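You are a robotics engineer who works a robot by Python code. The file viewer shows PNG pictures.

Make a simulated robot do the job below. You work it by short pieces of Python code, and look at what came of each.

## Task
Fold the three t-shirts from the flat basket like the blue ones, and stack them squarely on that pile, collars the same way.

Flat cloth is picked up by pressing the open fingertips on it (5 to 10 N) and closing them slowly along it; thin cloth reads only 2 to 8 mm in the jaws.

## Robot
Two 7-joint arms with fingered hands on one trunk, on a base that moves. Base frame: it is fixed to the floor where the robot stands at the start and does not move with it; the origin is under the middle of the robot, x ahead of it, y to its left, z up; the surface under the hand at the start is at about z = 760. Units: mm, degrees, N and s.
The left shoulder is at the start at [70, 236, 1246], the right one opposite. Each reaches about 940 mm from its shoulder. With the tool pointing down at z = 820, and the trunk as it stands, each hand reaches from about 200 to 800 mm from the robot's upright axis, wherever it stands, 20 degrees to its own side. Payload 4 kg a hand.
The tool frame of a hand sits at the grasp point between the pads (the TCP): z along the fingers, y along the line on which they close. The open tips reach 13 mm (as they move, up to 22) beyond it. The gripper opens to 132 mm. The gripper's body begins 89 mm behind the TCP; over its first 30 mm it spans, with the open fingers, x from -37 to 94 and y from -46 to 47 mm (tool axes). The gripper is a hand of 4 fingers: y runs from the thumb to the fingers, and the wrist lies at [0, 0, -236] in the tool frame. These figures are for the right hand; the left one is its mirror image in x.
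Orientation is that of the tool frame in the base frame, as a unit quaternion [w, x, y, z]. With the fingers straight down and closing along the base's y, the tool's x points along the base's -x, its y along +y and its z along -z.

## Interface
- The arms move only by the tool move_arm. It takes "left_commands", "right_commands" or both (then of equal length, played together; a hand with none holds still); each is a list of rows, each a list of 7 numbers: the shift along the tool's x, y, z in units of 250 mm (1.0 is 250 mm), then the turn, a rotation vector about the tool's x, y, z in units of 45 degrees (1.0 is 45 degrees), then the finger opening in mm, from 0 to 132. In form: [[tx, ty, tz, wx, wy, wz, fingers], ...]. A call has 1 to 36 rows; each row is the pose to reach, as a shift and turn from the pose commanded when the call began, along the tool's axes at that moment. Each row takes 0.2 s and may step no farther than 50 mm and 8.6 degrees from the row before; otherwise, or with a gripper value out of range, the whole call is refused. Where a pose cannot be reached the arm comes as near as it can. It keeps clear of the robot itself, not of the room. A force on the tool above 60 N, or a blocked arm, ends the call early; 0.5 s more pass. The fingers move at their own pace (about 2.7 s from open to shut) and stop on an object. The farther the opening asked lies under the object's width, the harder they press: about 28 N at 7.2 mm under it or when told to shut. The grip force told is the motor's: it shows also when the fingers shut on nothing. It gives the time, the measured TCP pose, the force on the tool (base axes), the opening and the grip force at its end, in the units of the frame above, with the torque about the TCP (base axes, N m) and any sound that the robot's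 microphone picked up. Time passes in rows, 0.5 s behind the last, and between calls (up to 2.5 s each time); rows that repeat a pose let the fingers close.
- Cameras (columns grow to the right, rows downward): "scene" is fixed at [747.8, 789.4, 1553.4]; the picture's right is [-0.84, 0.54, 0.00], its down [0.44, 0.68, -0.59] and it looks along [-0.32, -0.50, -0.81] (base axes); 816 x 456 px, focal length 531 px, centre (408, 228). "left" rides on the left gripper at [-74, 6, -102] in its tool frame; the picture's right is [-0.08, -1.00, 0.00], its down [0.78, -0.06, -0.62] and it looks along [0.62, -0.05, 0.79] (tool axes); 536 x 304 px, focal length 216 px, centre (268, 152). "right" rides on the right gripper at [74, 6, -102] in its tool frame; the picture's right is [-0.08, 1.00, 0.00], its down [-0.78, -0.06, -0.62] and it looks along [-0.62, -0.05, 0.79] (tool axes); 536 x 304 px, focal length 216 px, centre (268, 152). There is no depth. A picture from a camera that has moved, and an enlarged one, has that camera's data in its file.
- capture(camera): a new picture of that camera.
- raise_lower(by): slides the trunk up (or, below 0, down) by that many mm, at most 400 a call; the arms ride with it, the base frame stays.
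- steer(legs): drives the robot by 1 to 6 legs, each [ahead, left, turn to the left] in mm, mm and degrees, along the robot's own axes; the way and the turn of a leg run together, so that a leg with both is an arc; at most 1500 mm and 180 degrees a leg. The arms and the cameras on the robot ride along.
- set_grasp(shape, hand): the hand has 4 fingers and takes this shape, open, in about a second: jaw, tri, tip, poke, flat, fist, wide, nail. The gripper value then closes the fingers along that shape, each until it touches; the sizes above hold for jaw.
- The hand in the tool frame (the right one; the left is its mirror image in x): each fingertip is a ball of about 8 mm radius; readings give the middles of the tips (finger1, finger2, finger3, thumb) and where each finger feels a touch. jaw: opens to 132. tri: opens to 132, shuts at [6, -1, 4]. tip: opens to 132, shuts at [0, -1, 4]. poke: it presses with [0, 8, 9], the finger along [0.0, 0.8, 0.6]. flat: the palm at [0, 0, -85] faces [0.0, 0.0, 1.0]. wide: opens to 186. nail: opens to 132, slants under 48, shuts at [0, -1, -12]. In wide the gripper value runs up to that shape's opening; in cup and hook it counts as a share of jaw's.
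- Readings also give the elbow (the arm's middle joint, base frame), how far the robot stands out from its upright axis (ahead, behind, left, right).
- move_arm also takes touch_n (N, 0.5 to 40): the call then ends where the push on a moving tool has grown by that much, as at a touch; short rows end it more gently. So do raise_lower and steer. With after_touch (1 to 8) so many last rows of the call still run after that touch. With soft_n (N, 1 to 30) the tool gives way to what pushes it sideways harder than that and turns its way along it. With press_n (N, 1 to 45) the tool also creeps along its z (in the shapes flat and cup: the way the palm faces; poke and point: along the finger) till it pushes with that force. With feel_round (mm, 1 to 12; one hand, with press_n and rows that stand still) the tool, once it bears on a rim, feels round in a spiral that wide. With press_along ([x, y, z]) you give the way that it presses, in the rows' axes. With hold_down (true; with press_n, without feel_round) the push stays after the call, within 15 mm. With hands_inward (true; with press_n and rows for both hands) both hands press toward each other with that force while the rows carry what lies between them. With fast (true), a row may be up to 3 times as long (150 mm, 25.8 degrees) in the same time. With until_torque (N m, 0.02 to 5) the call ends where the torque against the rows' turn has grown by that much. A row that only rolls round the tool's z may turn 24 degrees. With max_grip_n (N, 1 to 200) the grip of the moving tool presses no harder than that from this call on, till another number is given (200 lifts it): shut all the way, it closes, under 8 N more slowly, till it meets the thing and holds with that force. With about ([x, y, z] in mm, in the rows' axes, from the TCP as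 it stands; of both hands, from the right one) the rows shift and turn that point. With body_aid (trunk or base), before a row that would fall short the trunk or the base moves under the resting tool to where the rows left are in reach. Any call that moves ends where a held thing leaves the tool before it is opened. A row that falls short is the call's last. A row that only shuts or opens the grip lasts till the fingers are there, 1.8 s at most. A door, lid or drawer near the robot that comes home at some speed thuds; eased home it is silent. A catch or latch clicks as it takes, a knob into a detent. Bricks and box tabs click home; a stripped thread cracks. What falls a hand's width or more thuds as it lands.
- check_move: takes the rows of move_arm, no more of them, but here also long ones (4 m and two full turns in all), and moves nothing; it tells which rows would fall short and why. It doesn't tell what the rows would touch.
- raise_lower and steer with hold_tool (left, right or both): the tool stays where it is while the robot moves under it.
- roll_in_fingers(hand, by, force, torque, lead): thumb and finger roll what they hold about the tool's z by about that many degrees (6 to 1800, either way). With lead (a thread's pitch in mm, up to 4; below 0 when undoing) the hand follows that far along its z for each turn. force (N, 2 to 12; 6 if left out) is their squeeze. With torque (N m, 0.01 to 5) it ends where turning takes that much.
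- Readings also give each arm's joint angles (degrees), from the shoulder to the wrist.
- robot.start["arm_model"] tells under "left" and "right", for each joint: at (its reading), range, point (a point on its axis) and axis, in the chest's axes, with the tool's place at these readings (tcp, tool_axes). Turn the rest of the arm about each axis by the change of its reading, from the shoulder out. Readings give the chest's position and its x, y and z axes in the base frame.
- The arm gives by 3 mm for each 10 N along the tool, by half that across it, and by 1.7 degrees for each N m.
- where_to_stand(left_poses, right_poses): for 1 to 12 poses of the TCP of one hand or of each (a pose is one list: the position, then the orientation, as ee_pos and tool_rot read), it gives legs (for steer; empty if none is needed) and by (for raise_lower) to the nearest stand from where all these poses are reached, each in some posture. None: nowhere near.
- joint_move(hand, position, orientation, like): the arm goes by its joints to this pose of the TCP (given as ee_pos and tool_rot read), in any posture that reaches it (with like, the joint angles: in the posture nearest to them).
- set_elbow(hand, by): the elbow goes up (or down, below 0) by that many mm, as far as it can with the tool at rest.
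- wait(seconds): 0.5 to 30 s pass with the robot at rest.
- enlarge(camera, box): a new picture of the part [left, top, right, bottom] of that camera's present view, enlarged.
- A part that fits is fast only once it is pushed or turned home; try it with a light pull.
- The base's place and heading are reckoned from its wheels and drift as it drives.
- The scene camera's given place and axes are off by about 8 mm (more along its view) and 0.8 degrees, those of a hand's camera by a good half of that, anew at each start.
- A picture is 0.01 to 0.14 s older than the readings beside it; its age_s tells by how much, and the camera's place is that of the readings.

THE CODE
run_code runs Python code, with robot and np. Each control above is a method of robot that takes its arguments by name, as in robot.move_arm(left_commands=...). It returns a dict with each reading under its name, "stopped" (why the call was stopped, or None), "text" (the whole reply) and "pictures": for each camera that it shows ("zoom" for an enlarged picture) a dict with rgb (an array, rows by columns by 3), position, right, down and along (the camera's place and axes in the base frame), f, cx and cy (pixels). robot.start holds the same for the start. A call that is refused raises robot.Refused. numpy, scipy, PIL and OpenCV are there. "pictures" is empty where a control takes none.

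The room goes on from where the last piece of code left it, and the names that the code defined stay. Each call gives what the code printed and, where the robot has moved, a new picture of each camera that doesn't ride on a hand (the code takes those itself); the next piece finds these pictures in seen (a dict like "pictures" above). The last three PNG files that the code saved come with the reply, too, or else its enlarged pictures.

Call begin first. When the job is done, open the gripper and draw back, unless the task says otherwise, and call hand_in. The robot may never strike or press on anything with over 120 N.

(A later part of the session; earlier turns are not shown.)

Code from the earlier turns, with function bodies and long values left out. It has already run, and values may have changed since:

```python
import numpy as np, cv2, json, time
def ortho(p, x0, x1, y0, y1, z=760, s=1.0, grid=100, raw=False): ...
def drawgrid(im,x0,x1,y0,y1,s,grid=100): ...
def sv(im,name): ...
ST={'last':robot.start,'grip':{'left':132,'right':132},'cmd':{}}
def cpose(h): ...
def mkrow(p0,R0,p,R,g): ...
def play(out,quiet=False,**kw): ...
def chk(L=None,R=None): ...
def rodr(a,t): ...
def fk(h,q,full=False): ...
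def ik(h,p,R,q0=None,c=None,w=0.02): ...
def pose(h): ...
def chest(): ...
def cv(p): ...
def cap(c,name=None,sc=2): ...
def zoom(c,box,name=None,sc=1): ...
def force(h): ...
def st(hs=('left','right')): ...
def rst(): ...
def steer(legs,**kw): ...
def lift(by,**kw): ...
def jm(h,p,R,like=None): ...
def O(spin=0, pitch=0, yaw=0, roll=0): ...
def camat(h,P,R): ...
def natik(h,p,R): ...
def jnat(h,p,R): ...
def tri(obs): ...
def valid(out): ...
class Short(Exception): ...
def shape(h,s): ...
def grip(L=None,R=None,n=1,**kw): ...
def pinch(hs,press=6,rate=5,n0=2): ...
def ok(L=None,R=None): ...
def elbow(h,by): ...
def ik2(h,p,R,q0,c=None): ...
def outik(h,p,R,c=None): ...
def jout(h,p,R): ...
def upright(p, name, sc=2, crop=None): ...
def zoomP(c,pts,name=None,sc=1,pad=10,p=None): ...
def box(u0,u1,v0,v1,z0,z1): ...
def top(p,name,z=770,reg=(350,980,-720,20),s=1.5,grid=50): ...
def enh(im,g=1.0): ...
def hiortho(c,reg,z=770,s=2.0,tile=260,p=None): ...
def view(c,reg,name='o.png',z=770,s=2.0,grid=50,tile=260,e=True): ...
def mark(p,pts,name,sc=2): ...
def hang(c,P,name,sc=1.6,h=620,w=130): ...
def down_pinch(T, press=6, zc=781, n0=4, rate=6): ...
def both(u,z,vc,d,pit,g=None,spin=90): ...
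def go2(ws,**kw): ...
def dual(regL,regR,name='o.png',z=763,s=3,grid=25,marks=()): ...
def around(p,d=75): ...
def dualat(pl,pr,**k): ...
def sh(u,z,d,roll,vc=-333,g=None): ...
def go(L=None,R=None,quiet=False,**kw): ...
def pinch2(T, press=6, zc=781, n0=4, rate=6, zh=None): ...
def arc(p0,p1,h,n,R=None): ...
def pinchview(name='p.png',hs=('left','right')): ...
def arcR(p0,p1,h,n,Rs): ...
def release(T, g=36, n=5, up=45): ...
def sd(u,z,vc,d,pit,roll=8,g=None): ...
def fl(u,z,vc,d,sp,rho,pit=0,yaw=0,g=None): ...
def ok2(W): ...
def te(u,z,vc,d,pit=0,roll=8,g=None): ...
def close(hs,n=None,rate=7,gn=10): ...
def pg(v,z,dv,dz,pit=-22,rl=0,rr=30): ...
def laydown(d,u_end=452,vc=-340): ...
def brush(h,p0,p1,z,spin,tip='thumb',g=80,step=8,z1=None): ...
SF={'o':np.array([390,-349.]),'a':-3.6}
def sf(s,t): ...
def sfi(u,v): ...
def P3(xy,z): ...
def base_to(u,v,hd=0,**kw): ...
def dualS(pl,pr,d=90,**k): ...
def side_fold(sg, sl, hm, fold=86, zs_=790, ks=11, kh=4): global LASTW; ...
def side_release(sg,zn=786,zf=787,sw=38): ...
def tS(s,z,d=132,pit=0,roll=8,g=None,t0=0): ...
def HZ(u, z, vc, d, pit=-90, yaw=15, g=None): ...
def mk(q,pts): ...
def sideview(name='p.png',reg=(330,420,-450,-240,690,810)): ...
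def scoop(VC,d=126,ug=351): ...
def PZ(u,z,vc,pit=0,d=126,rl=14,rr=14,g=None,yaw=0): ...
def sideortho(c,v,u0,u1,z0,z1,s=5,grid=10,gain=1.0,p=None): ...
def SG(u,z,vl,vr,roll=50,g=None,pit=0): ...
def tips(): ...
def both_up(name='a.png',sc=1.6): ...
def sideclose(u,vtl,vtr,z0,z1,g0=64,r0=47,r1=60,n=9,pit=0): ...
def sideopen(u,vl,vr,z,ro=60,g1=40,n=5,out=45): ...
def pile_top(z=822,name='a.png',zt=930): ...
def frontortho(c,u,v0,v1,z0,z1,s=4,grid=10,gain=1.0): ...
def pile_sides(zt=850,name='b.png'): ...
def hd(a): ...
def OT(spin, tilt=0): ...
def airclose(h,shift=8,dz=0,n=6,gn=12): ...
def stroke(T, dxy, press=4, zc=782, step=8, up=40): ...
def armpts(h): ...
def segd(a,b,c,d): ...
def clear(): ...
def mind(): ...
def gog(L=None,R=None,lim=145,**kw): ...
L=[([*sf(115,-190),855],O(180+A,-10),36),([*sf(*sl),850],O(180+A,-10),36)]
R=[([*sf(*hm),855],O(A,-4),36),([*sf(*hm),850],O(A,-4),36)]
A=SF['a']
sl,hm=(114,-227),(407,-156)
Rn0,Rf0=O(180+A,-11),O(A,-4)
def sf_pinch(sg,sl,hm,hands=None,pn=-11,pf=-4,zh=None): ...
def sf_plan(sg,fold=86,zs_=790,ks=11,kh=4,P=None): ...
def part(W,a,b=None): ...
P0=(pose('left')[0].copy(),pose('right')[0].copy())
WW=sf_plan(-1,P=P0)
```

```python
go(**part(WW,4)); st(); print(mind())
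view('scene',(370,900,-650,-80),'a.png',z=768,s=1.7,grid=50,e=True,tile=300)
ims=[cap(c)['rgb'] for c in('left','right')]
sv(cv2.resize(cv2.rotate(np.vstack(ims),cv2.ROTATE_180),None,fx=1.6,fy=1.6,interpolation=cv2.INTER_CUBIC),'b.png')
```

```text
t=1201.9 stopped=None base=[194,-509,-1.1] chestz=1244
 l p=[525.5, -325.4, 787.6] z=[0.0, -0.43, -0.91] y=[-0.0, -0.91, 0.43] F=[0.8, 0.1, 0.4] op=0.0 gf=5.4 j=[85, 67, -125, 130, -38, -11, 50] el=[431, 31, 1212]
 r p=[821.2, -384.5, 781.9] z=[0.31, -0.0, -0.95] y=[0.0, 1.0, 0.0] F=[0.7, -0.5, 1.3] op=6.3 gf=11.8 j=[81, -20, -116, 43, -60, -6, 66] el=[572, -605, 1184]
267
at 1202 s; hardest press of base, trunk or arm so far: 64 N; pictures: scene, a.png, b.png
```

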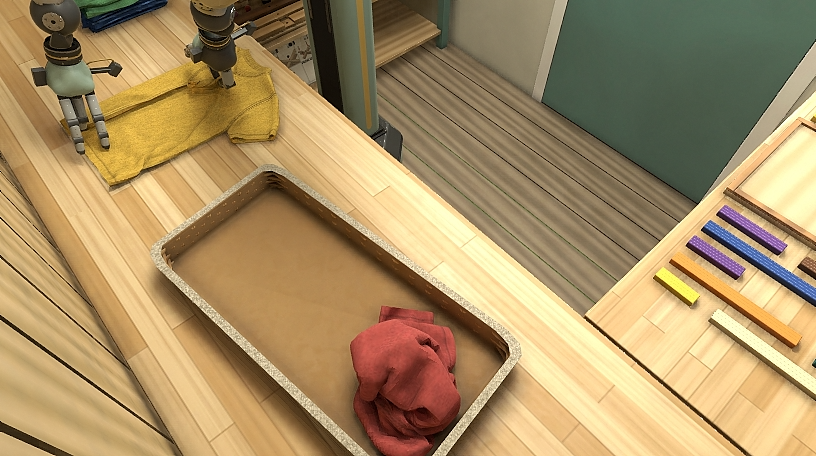

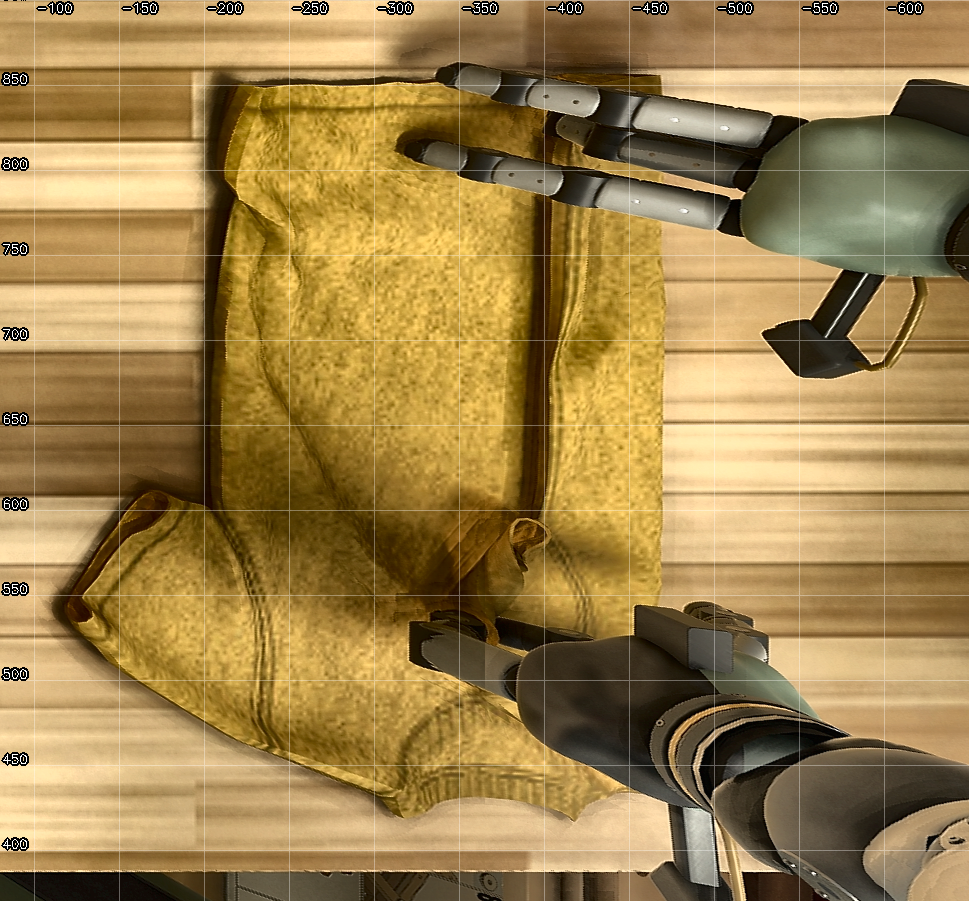

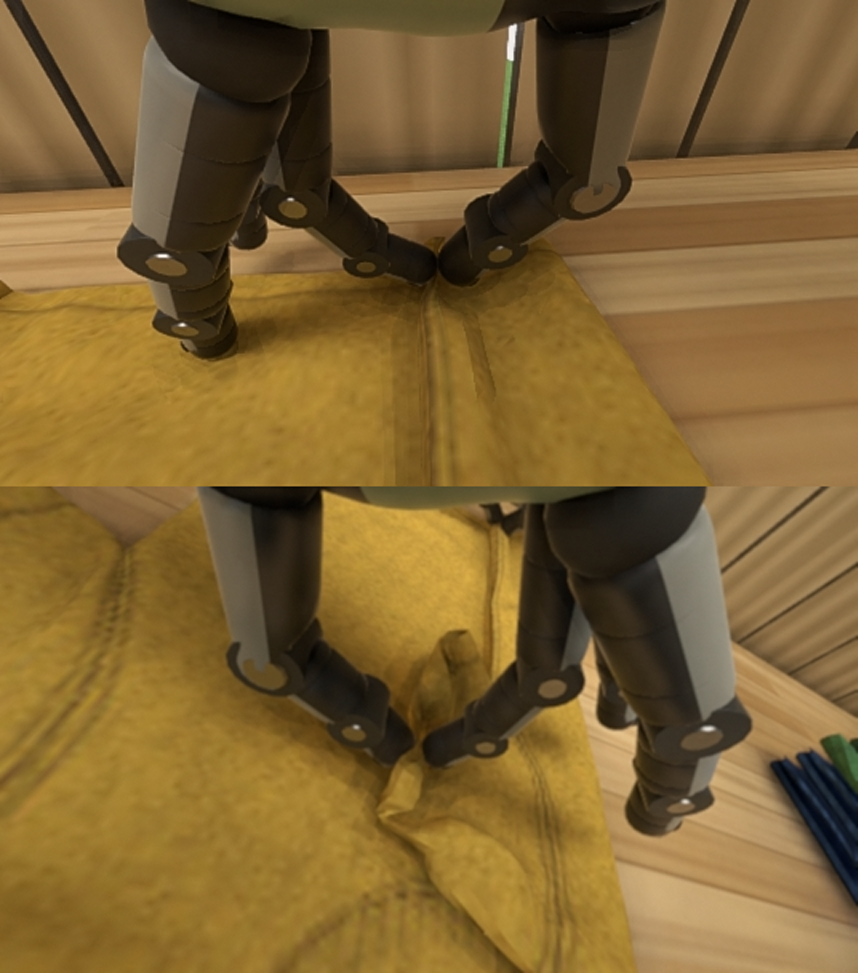

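```python
dual((455,640,-480,-300),(740,880,-480,-340),z=770,s=3,grid=25,name='b.png') if False else None
a=drawgrid(ortho(cap('left'),450,660,-490,-270,z=770,s=3,raw=True),450,660,-490,-270,3,25)
b=drawgrid(ortho(cap('right'),700,910,-490,-270,z=770,s=3,raw=True),700,910,-490,-270,3,25)
sv(np.hstack([a,b]),'b.png')
```

```text
at 1202 s; hardest press of base, trunk or arm so far: 64 N; pictures: b.png
```

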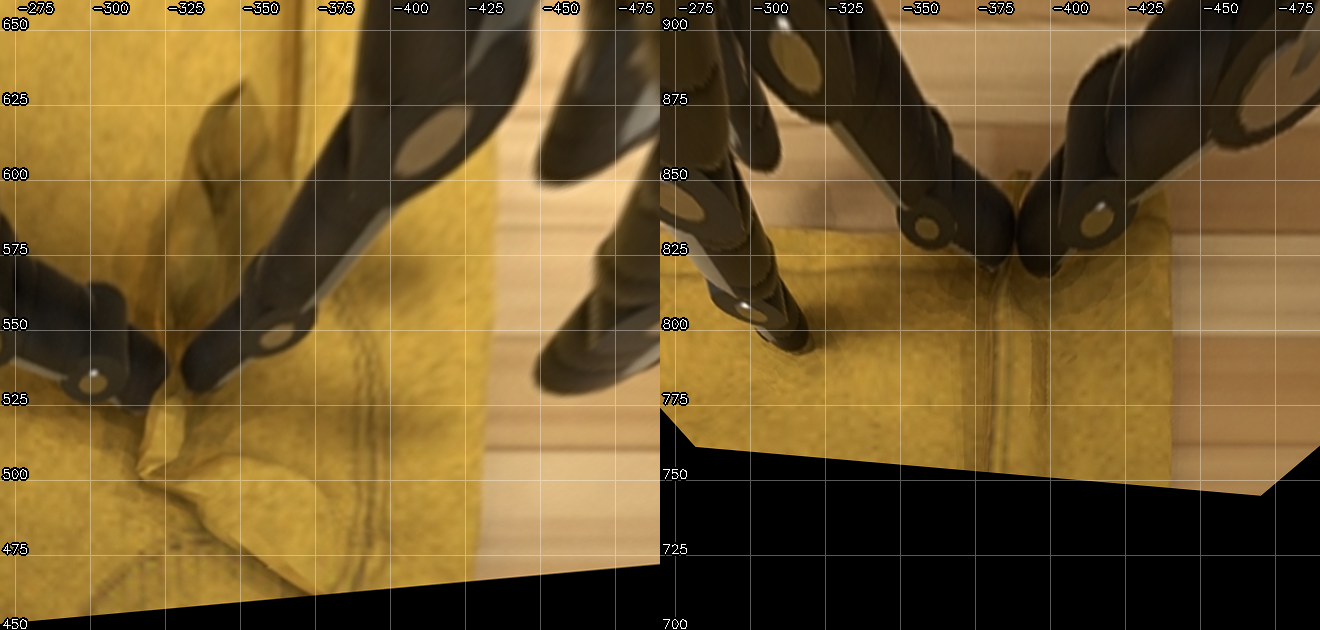

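```python
pf,Rf=cpose('right')
go(R=[(pf+[0,8,1],Rf)],step=5)
side_release(-1,zn=786); st(); print(mind())
go(L=[([480,-200,900],O(180,0),132)],R=[([720,-420,900],O(0,-4),132)],step=40); print(mind())
view('scene',(370,900,-650,-80),'a.png',z=768,s=1.7,grid=50,e=True,tile=300)
```

```text
!! left off by 58.6 0.5
!! right off by 59.2 0.2
STOP: None ["right hand out of reach, approached as far as the arm can: row 8 (row 8: the arm would meet the robot's body; short by 6.0 mm and 0.0 degrees)"]
Traceback (most recent call last):
  File "code208", line 3, in <module>
    side_release(-1,zn=786); st(); print(mind())
    ~~~~~~~~~~~~^^^^^^^^^^^
  File "code94", line 12, in side_release
    go(**{('L' if near=='left' else 'R'):N,('L' if far=='left' else 'R'):F},check=False)
    ~~^^^^^^^^^^^^^^^^^^^^^^^^^^^^^^^^^^^^^^^^^^^^^^^^^^^^^^^^^^^^^^^^^^^^^^^^^^^^^^^^^^
  File "code47", line 9, in go
    if np.linalg.norm(pose(h)[0]-out[h][-1][0])>15: raise Short('fell short '+h)
                                                    ^^^^^^^^^^^^^^^^^^^^^^^^^^^^
Short: fell short left
at 1206 s; hardest press of base, trunk or arm so far: 64 N; pictures: scene
```

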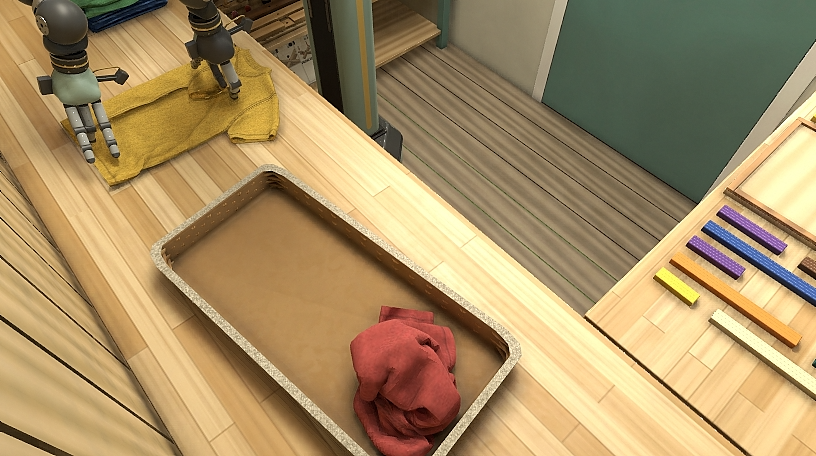

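```python
st(); print(mind(),ST['grip'])
pl,Rl=cpose('left'); pr,Rr=cpose('right')
go(L=[(pl+[0,8,0],Rl,30),(pl+[0,12,25],Rl,34),(pl+[0,14,60],Rl,36)],R=[(pr+[0,-1,4],Rr,30),(pr+[0,-4,25],Rr,34),(pr+[-5,-15,60],Rr,36)],step=20); print(mind())
go(L=[([500,-200,900],O(180,0),132)],R=[([720,-480,900],O(0,-4),132)],step=40); print(mind())
view('scene',(370,900,-650,-80),'a.png',z=768,s=1.7,grid=50,e=True,tile=300)
```

```text
t=1206.0 stopped=None base=[194,-509,-1.1] chestz=1249
 l p=[527.4, -285.6, 782.4] z=[0.0, -0.01, -1.0] y=[-0.0, -1.0, 0.01] F=[0.9, 0.5, 0.5] op=28.0 gf=0.0 j=[89, 49, -125, 131, -62, -23, 77] el=[517, -32, 1226]
 r p=[821.6, -352.8, 783.1] z=[0.31, -0.0, -0.95] y=[0.0, 1.0, -0.0] F=[0.1, -0.1, -0.7] op=27.2 gf=0.0 j=[59, -20, -57, 33, -54, -60, 16] el=[539, -605, 1094]
215 {'left': 36, 'right': 36}
231
Traceback (most recent call last):
  File "code209", line 4, in <module>
    go(L=[([500,-200,900],O(180,0),132)],R=[([720,-480,900],O(0,-4),132)],step=40); print(mind())
    ~~^^^^^^^^^^^^^^^^^^^^^^^^^^^^^^^^^^^^^^^^^^^^^^^^^^^^^^^^^^^^^^^^^^^^^^^^^^^^
  File "code47", line 4, in go
    r=_go(L=L,R=R,quiet=quiet,**kw)
  File "code10", line 8, in go
    raise Short(r['text'].split('\n')[0][:400]+' || '+' '.join(l[:400] for l in r['text'].split('\n')[1:] if 'fall short' in l))
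Short: left hand would fall short: row 4 (row 4: joint 4, 5 at its end (1 is at the shoulder); short by 24.0 mm and 0.0 degrees; the last pose is in reach with the trunk moved by 50.0 mm; with body_aid the robot looks for a place from which the rows are in reach) ||
at 1208 s; hardest press of base, trunk or arm so far: 64 N; pictures: scene
```

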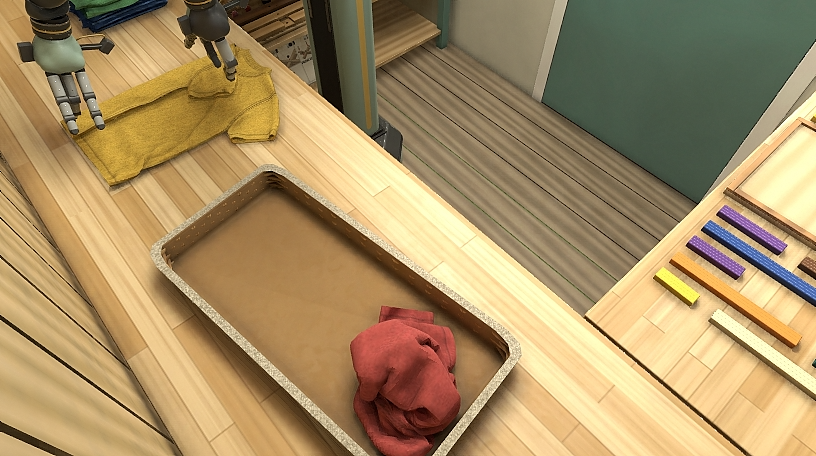

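```python
go(L=[([560,-240,880],O(180,0),60)],R=[([720,-560,880],O(0,-4),60)],step=40); st()
elbow('right',150); st()
base_to(150,-215); st()
go(L=[([640,-40,900],O(180,0),132)],R=[([500,-380,890],O(0,0),132)],step=40); print(mind())
view('right',(430,760,-470,-230),'b.png',z=770,s=3,grid=25,e=True)
```

```text
t=1210.9 stopped=None base=[194,-509,-1.1] chestz=1246
 l p=[559.9, -241.3, 880.4] z=[0.0, 0.0, -1.0] y=[0.01, -1.0, -0.0] F=[-0.3, -0.3, -0.4] op=59.7 gf=0.2 j=[105, 60, -120, 136, -73, -7, 74] el=[467, 11, 1284]
 r p=[721.4, -561.1, 879.1] z=[0.07, -0.0, -1.0] y=[0.0, 1.0, -0.0] F=[-0.4, -0.6, 1.3] op=59.5 gf=0.1 j=[98, 15, -111, 95, -70, 2, 78] el=[599, -813, 1286]
t=1212.5 stopped=None base=[194,-509,-1.1] chestz=1246
 l p=[560.3, -240.6, 881.1] z=[0.0, 0.0, -1.0] y=[0.01, -1.0, -0.0] F=[0.8, 0.1, -0.5] op=59.7 gf=0.1 j=[105, 60, -120, 136, -73, -7, 74] el=[467, 11, 1284]
 r p=[722.5, -561.1, 880.5] z=[0.07, -0.0, -1.0] y=[0.0, 1.0, -0.0] F=[0.3, 0.4, 0.6] op=59.5 gf=0.1 j=[121, -2, -146, 100, -31, 18, 97] el=[572, -721, 1404]
t=1215.2 stopped=None base=[155,-218,-1.2] chestz=1246
 l p=[517.0, 46.1, 880.4] z=[0.0, 0.0, -1.0] y=[0.0, -1.0, -0.0] F=[0.3, -0.5, -0.5] op=59.7 gf=0.0 j=[105, 60, -120, 136, -73, -7, 74] el=[430, 295, 1283]
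 r p=[680.3, -274.9, 879.8] z=[0.07, 0.0, -1.0] y=[0.01, 1.0, 0.0] F=[-0.3, 0.3, 0.0] op=59.5 gf=0.2 j=[121, -2, -146, 100, -31, 18, 97] el=[526, -434, 1402]
365
at 1218 s; hardest press of base, trunk or arm so far: 64 N; pictures: scene, b.png
```

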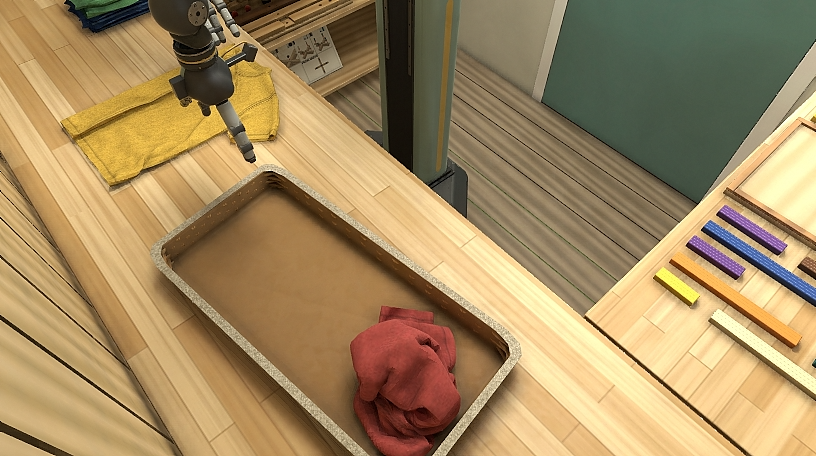

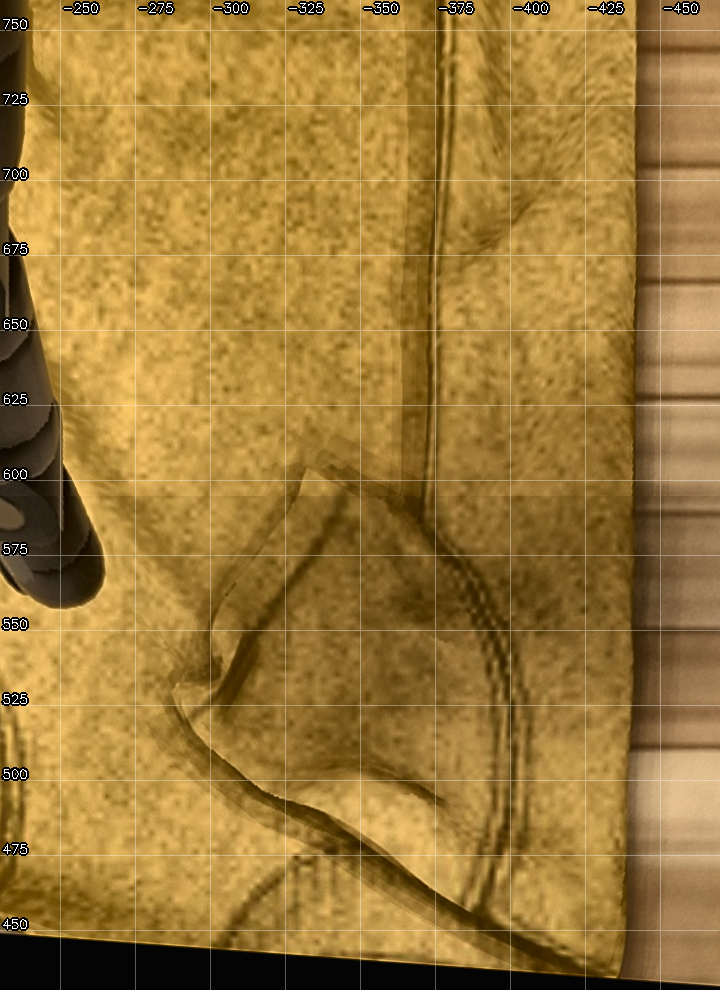

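```python
go(L=[([500,-80,900],O(180,0),132)],R=[([500,-420,900],O(0,0),60)],step=40); print(mind())
p=cap('left')
a=drawgrid(ortho(p,440,700,-200,60,z=765,s=2.5,raw=True),440,700,-200,60,2.5,25)
b=drawgrid(ortho(p,440,700,-200,60,z=812,s=2.5,raw=True),440,700,-200,60,2.5,25)
sv(np.hstack([a,b]),'b.png')
```

```text
338
at 1219 s; hardest press of base, trunk or arm so far: 64 N; pictures: scene, b.png
```

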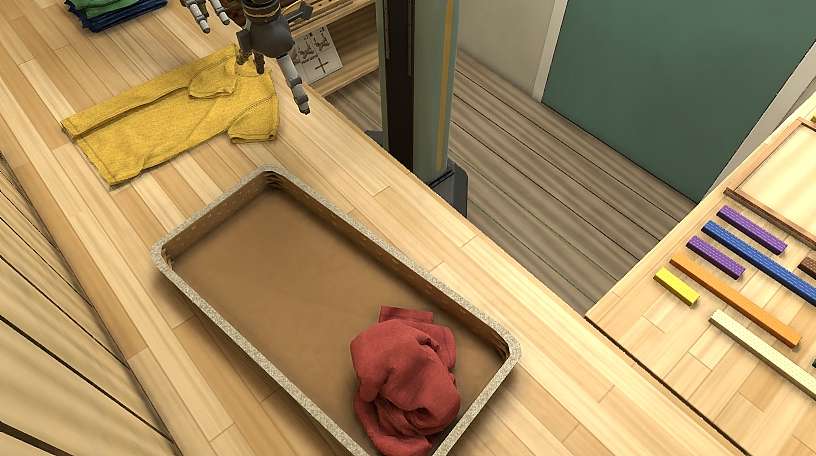

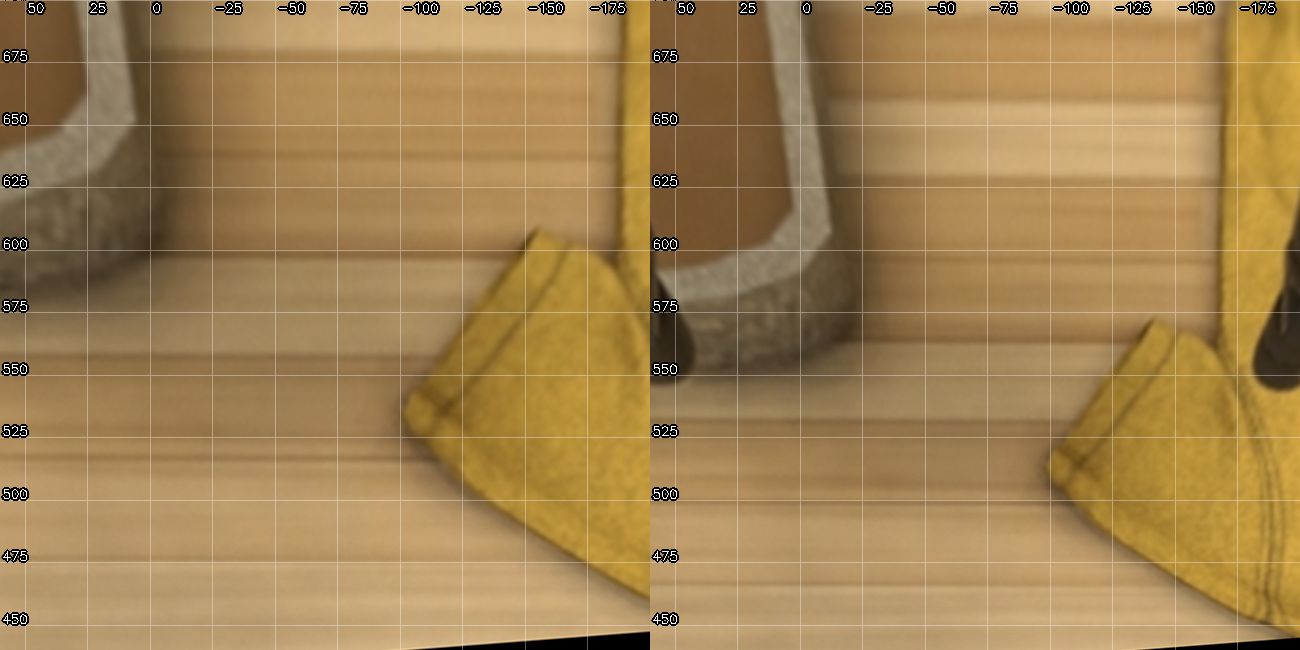

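```python
SF.update(o=np.array([412.,-350.]),a=0.0); A=0
go(L=[([770,-170,880],O(180,-4),36)],R=[([490,-380,880],O(0,-11),36)],step=45); print(mind())
base_to(195,-205); st()
sl,hm=(121,229),(406,158)
Rn0,Rf0=O(A,-11),O(180+A,-4)
L=[([*sf(*hm),860],Rf0,36)]*3
R=[([*sf(118,100),865],Rn0,36),([*sf(120,180),855],Rn0,36),([*sf(*sl),850],Rn0,36)]
print(ok(L=L,R=R)); gog(L,R,step=35); st()
dualS(sf(*hm),sf(*sl),z=765)
```

```text
367
t=1223.4 stopped=None base=[191,-205,-1.3] chestz=1248
 l p=[810.0, -157.7, 879.3] z=[0.07, 0.01, -1.0] y=[-0.0, -1.0, -0.01] F=[0.1, 0.5, 0.0] op=36.4 gf=0.0 j=[100, 9, -118, 74, -65, 12, 68] el=[610, 48, 1293]
 r p=[530.5, -367.9, 879.9] z=[0.19, 0.0, -0.98] y=[-0.0, 1.0, 0.0] F=[-0.6, -0.2, 0.3] op=35.8 gf=0.1 j=[97, 34, -113, 144, -77, -23, 106] el=[554, -622, 1276]
ok
gap 286; gap 240; gap 214; 
t=1228.3 stopped=None base=[191,-205,-1.3] chestz=1251
 l p=[818.7, -190.5, 860.2] z=[0.07, 0.0, -1.0] y=[0.0, -1.0, -0.0] F=[0.2, 0.6, -0.1] op=36.4 gf=0.1 j=[96, 3, -119, 66, -64, 13, 67] el=[610, 11, 1274]
 r p=[532.8, -120.1, 849.5] z=[0.19, 0.0, -0.98] y=[-0.0, 1.0, 0.0] F=[0.3, -0.7, 0.2] op=35.8 gf=0.0 j=[97, -13, -113, 111, -71, -12, 121] el=[589, -343, 1282]
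at 1228 s; hardest press of base, trunk or arm so far: 64 N; pictures: scene, o.png
```

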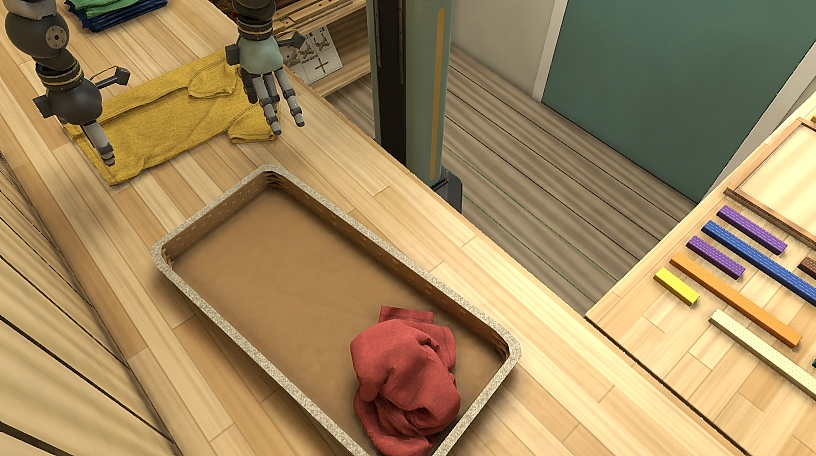

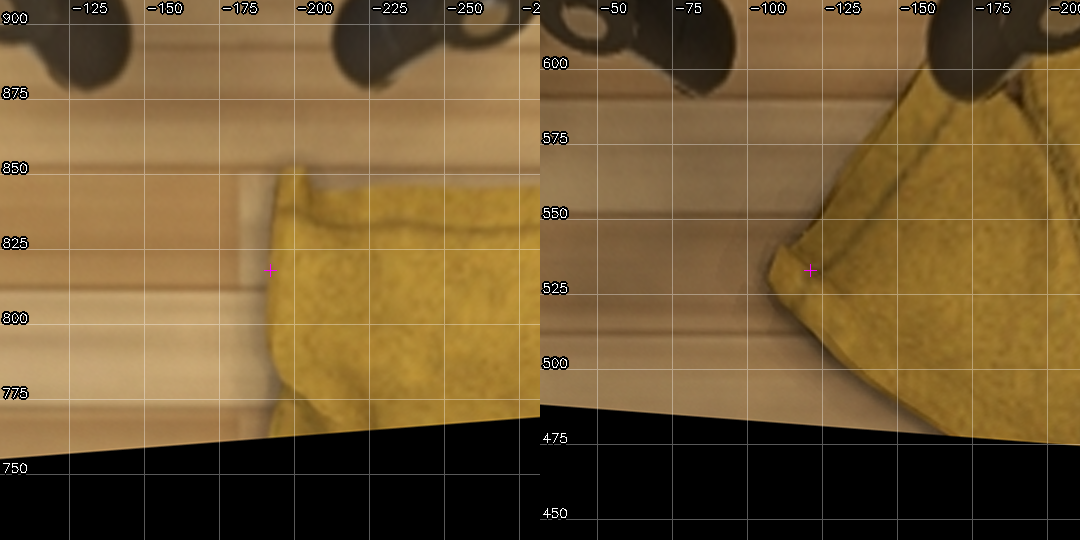

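```python
sl,hm=(119,228),(410,153)
gog([([*sf(*hm),z],Rf0,36) for z in(815,785)],[([*sf(*sl),z],Rn0,36) for z in(815,785)],step=20,lim=145)
sf_pinch(1,sl,hm)
P0=(pose('right')[0].copy(),pose('left')[0].copy())
WW=sf_plan(1,P=P0,zs_=795,kh=2); print(ok(**WW))
go(**part(WW,0,4)); st(); print(mind()); pinchview('a.png'); zoom('scene',[30,0,290,190],'b.png',1.3)
```

```text
gap 207; gap 207; 
right pinched at [ 532.6 -135.2  774.1] op 11.0 F [-0.3  0.2  8.3]
left pinched at [ 824.1 -209.1  774.3] op 9.8 F [-0.6  2.5  8.2]
gap 196
near [121. 215. -21.] far [412. 141.  35.]
ok
t=1236.4 stopped=None base=[191,-205,-1.3] chestz=1246
 l p=[824.2, -236.5, 808.3] z=[0.17, -0.0, -0.98] y=[0.0, -1.0, 0.0] F=[-0.1, 0.8, -0.5] op=6.5 gf=12.1 j=[90, -3, -119, 60, -60, 4, 69] el=[610, -29, 1231]
 r p=[530.4, -195.1, 849.5] z=[0.14, 0.34, -0.93] y=[-0.04, 0.94, 0.33] F=[0.2, -0.1, 0.0] op=7.2 gf=11.9 j=[95, 19, -119, 132, -48, -26, 99] el=[588, -540, 1262]
251
at 1237 s; hardest press of base, trunk or arm so far: 64 N; pictures: scene, a.png, b.png
```

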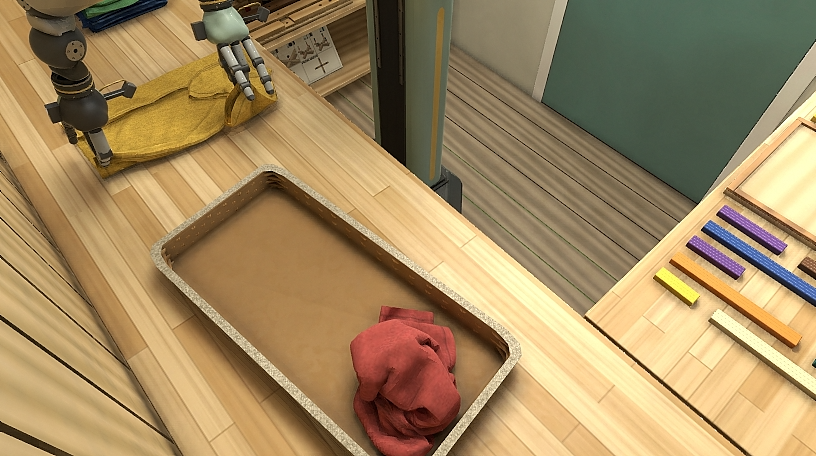

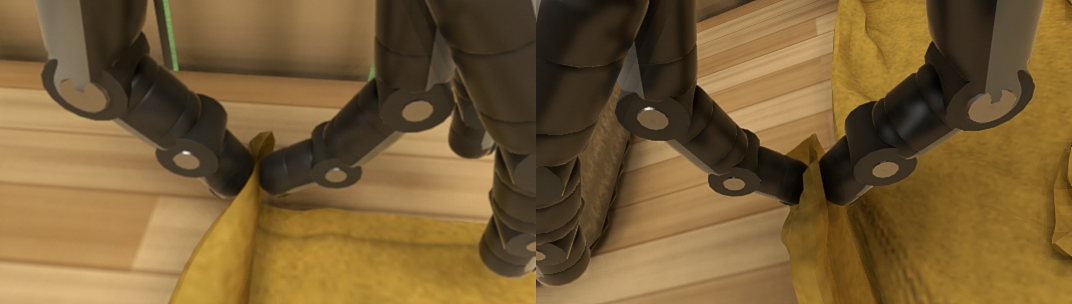

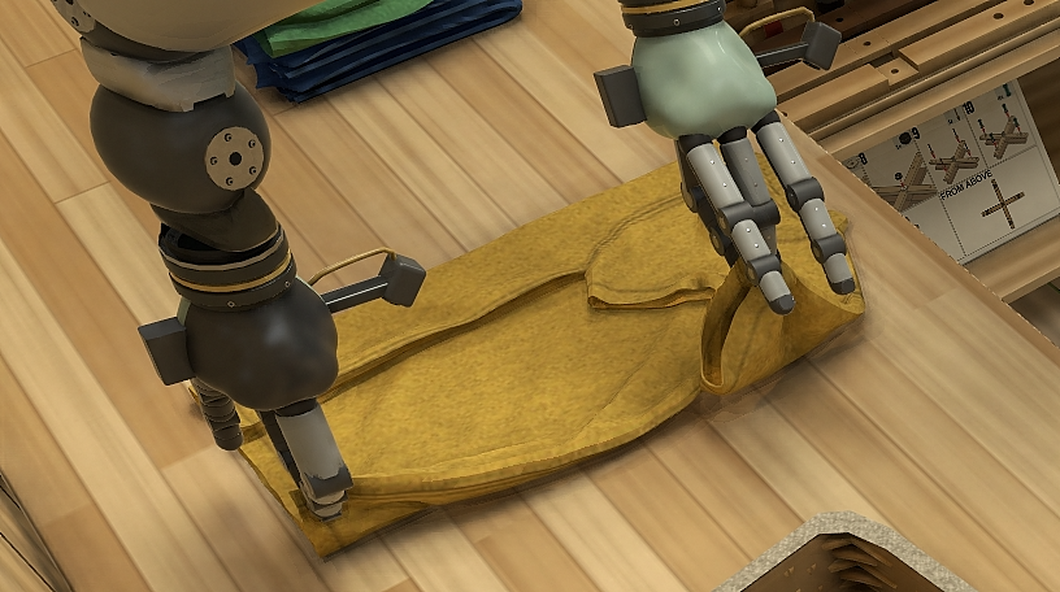

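```python
W2=part(WW,4); W2['L']=[(p+[0,0,4],R) for p,R in W2['L']]
go(**W2); st(); print(mind())
a=drawgrid(ortho(cap('right'),450,660,-470,-230,z=770,s=2.8,raw=True),450,660,-470,-230,2.8,25)
b=drawgrid(ortho(cap('left'),700,910,-470,-230,z=770,s=2.8,raw=True),700,910,-470,-230,2.8,25)
sv(np.hstack([a,b]),'b.png')
view('scene',(370,900,-560,-180),'a.png',z=770,s=1.7,grid=50,e=True,tile=300)
```

```text
t=1241.5 stopped=None base=[191,-205,-1.3] chestz=1241
 l p=[824.9, -317.1, 787.7] z=[0.31, -0.0, -0.95] y=[-0.0, -1.0, 0.0] F=[0.1, 0.4, -0.6] op=6.5 gf=12.5 j=[86, -15, -120, 51, -58, -3, 72] el=[589, -94, 1202]
 r p=[529.6, -373.5, 793.6] z=[0.0, 0.42, -0.91] y=[0.01, 0.91, 0.42] F=[-0.5, -0.9, -0.4] op=7.1 gf=11.5 j=[89, 60, -126, 129, -38, -10, 56] el=[443, -734, 1218]
265
at 1244 s; hardest press of base, trunk or arm so far: 64 N; pictures: scene, b.png, a.png
```

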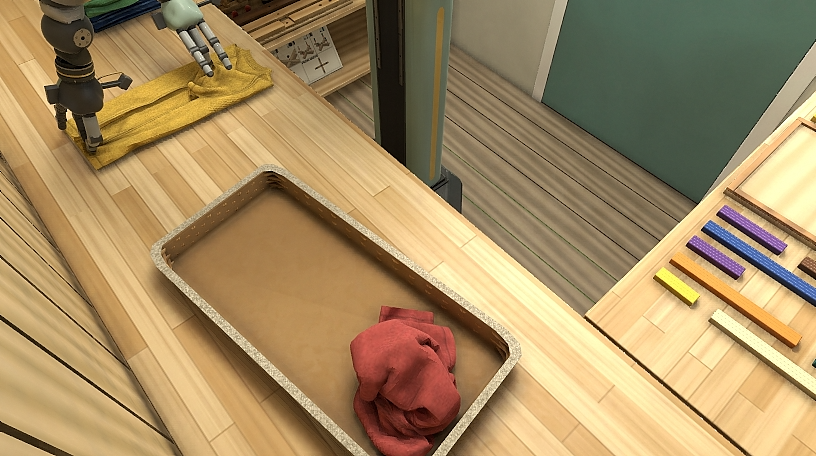

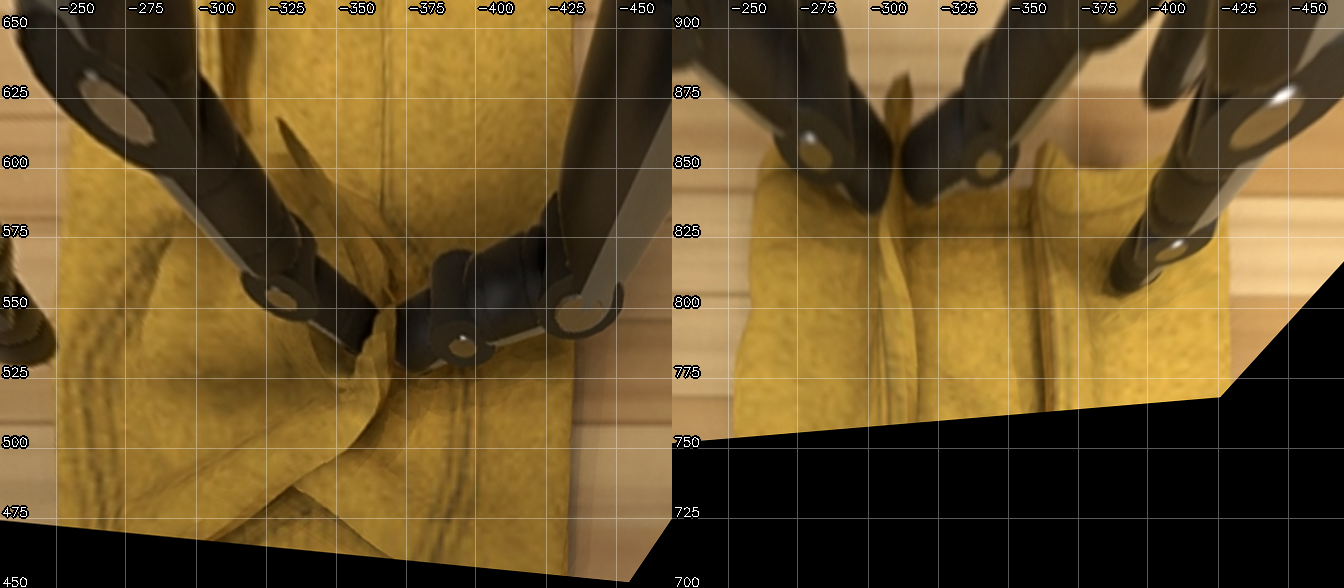

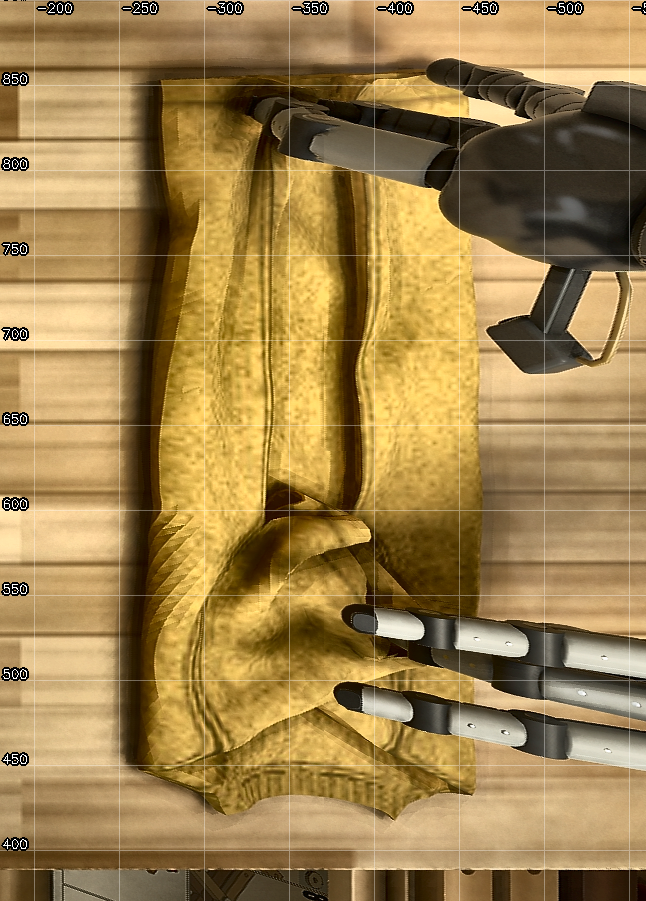

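```python
pn,Rn=cpose('right'); pf,Rf=cpose('left')
go(R=[(pn+[0,-8,6],Rn),(pn+[0,-20,1],Rn)],L=[(pf+[0,-2,1],Rf),(pf+[0,-4,0],Rf)],step=5); st()
a=drawgrid(ortho(cap('right'),450,660,-470,-230,z=770,s=2.8,raw=True),450,660,-470,-230,2.8,25)
b=drawgrid(ortho(cap('left'),700,910,-470,-230,z=770,s=2.8,raw=True),700,910,-470,-230,2.8,25)
sv(np.hstack([a,b]),'b.png')
view('scene',(370,900,-560,-180),'a.png',z=770,s=1.7,grid=50,e=True,tile=300)
```

```text
t=1245.0 stopped=None base=[191,-205,-1.3] chestz=1247
 l p=[826.1, -321.2, 786.2] z=[0.31, -0.0, -0.95] y=[0.0, -1.0, 0.0] F=[-0.1, 0.5, 0.7] op=6.5 gf=11.8 j=[83, -15, -117, 48, -59, -5, 69] el=[585, -98, 1194]
 r p=[529.4, -392.6, 794.0] z=[0.0, 0.42, -0.91] y=[0.01, 0.91, 0.42] F=[-0.4, 0.8, -0.2] op=7.1 gf=11.6 j=[84, 65, -120, 128, -41, -9, 52] el=[422, -746, 1211]
at 1246 s; hardest press of base, trunk or arm so far: 64 N; pictures: scene, b.png, a.png
```

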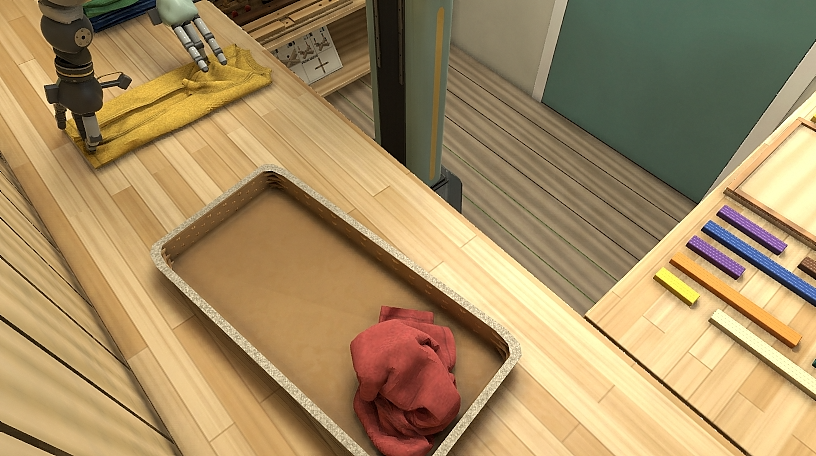

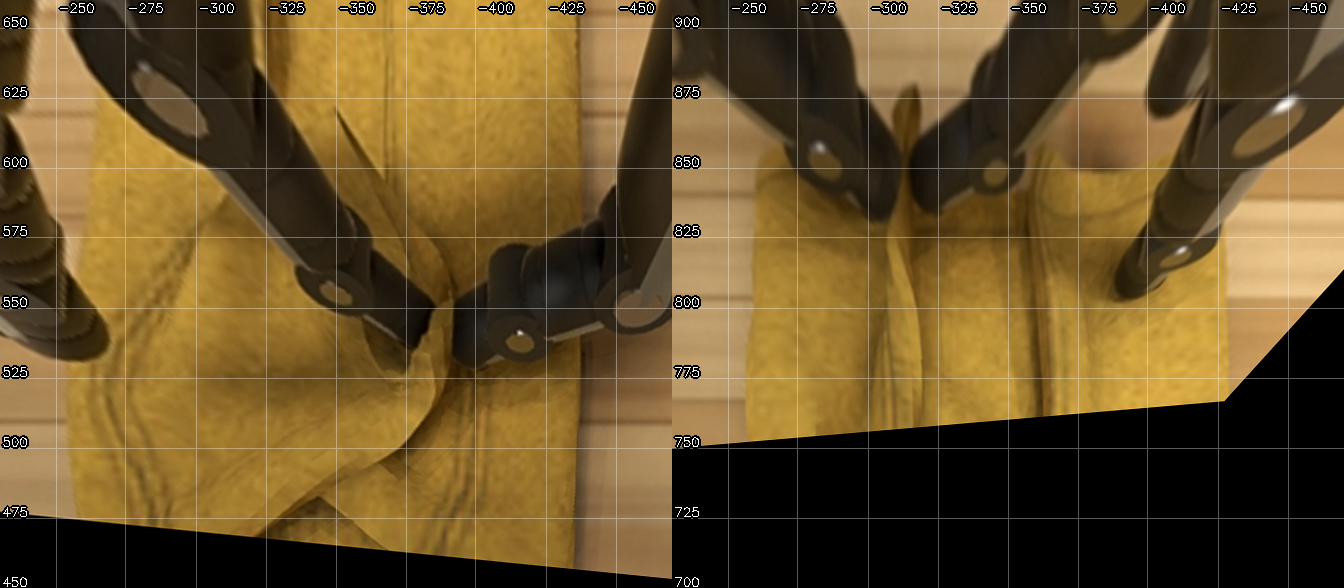

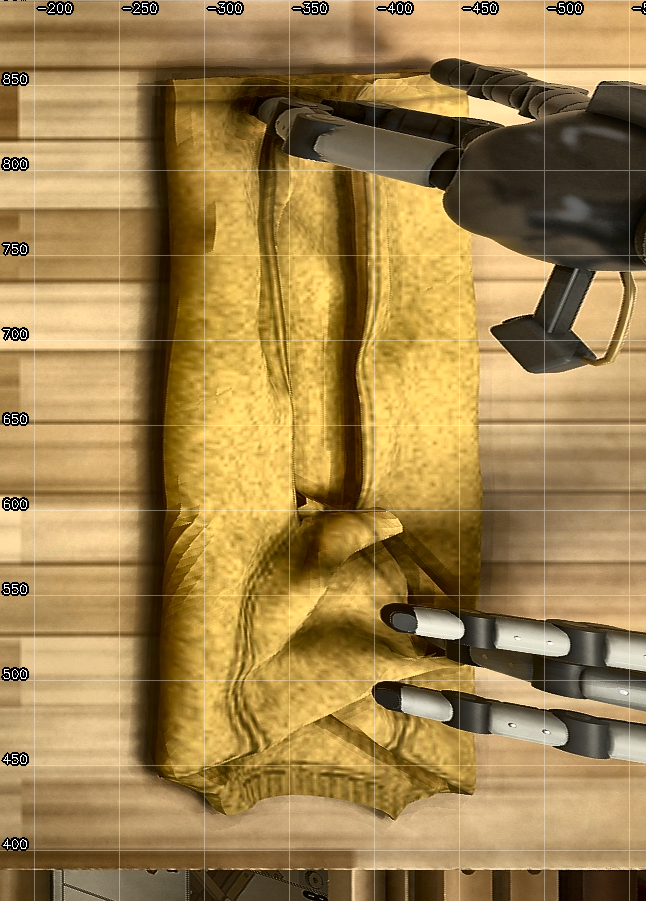

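```python
side_release(1,zn=791,zf=788,sw=26); st(); print(mind())
go(L=[([740,-240,890],O(180,-4),60)],R=[([520,-460,880],O(0,0),60)],step=40)
base_to(150,-350)
go(L=[([700,-200,900],O(180,0),132)],R=[([470,-450,890],O(0,0),132)],step=40); print(mind())
view('scene',(370,900,-560,-180),'a.png',z=770,s=1.7,grid=50,e=True,tile=300)
view('right',(400,700,-470,-230),'b.png',z=775,s=3,grid=25,e=True)
```

```text
t=1248.4 stopped=None base=[191,-205,-1.3] chestz=1249
 l p=[827.5, -349.9, 838.4] z=[0.31, -0.0, -0.95] y=[-0.0, -1.0, 0.0] F=[0.7, -0.4, 0.1] op=34.3 gf=0.1 j=[86, -19, -111, 44, -66, -5, 67] el=[580, -114, 1213]
 r p=[531.5, -432.6, 845.1] z=[0.0, -0.0, -1.0] y=[0.01, 1.0, -0.0] F=[-0.1, 0.5, 0.2] op=35.0 gf=0.2 j=[96, 49, -118, 135, -70, -14, 82] el=[501, -694, 1259]
229
335
at 1253 s; hardest press of base, trunk or arm so far: 64 N; pictures: scene, a.png, b.png
```

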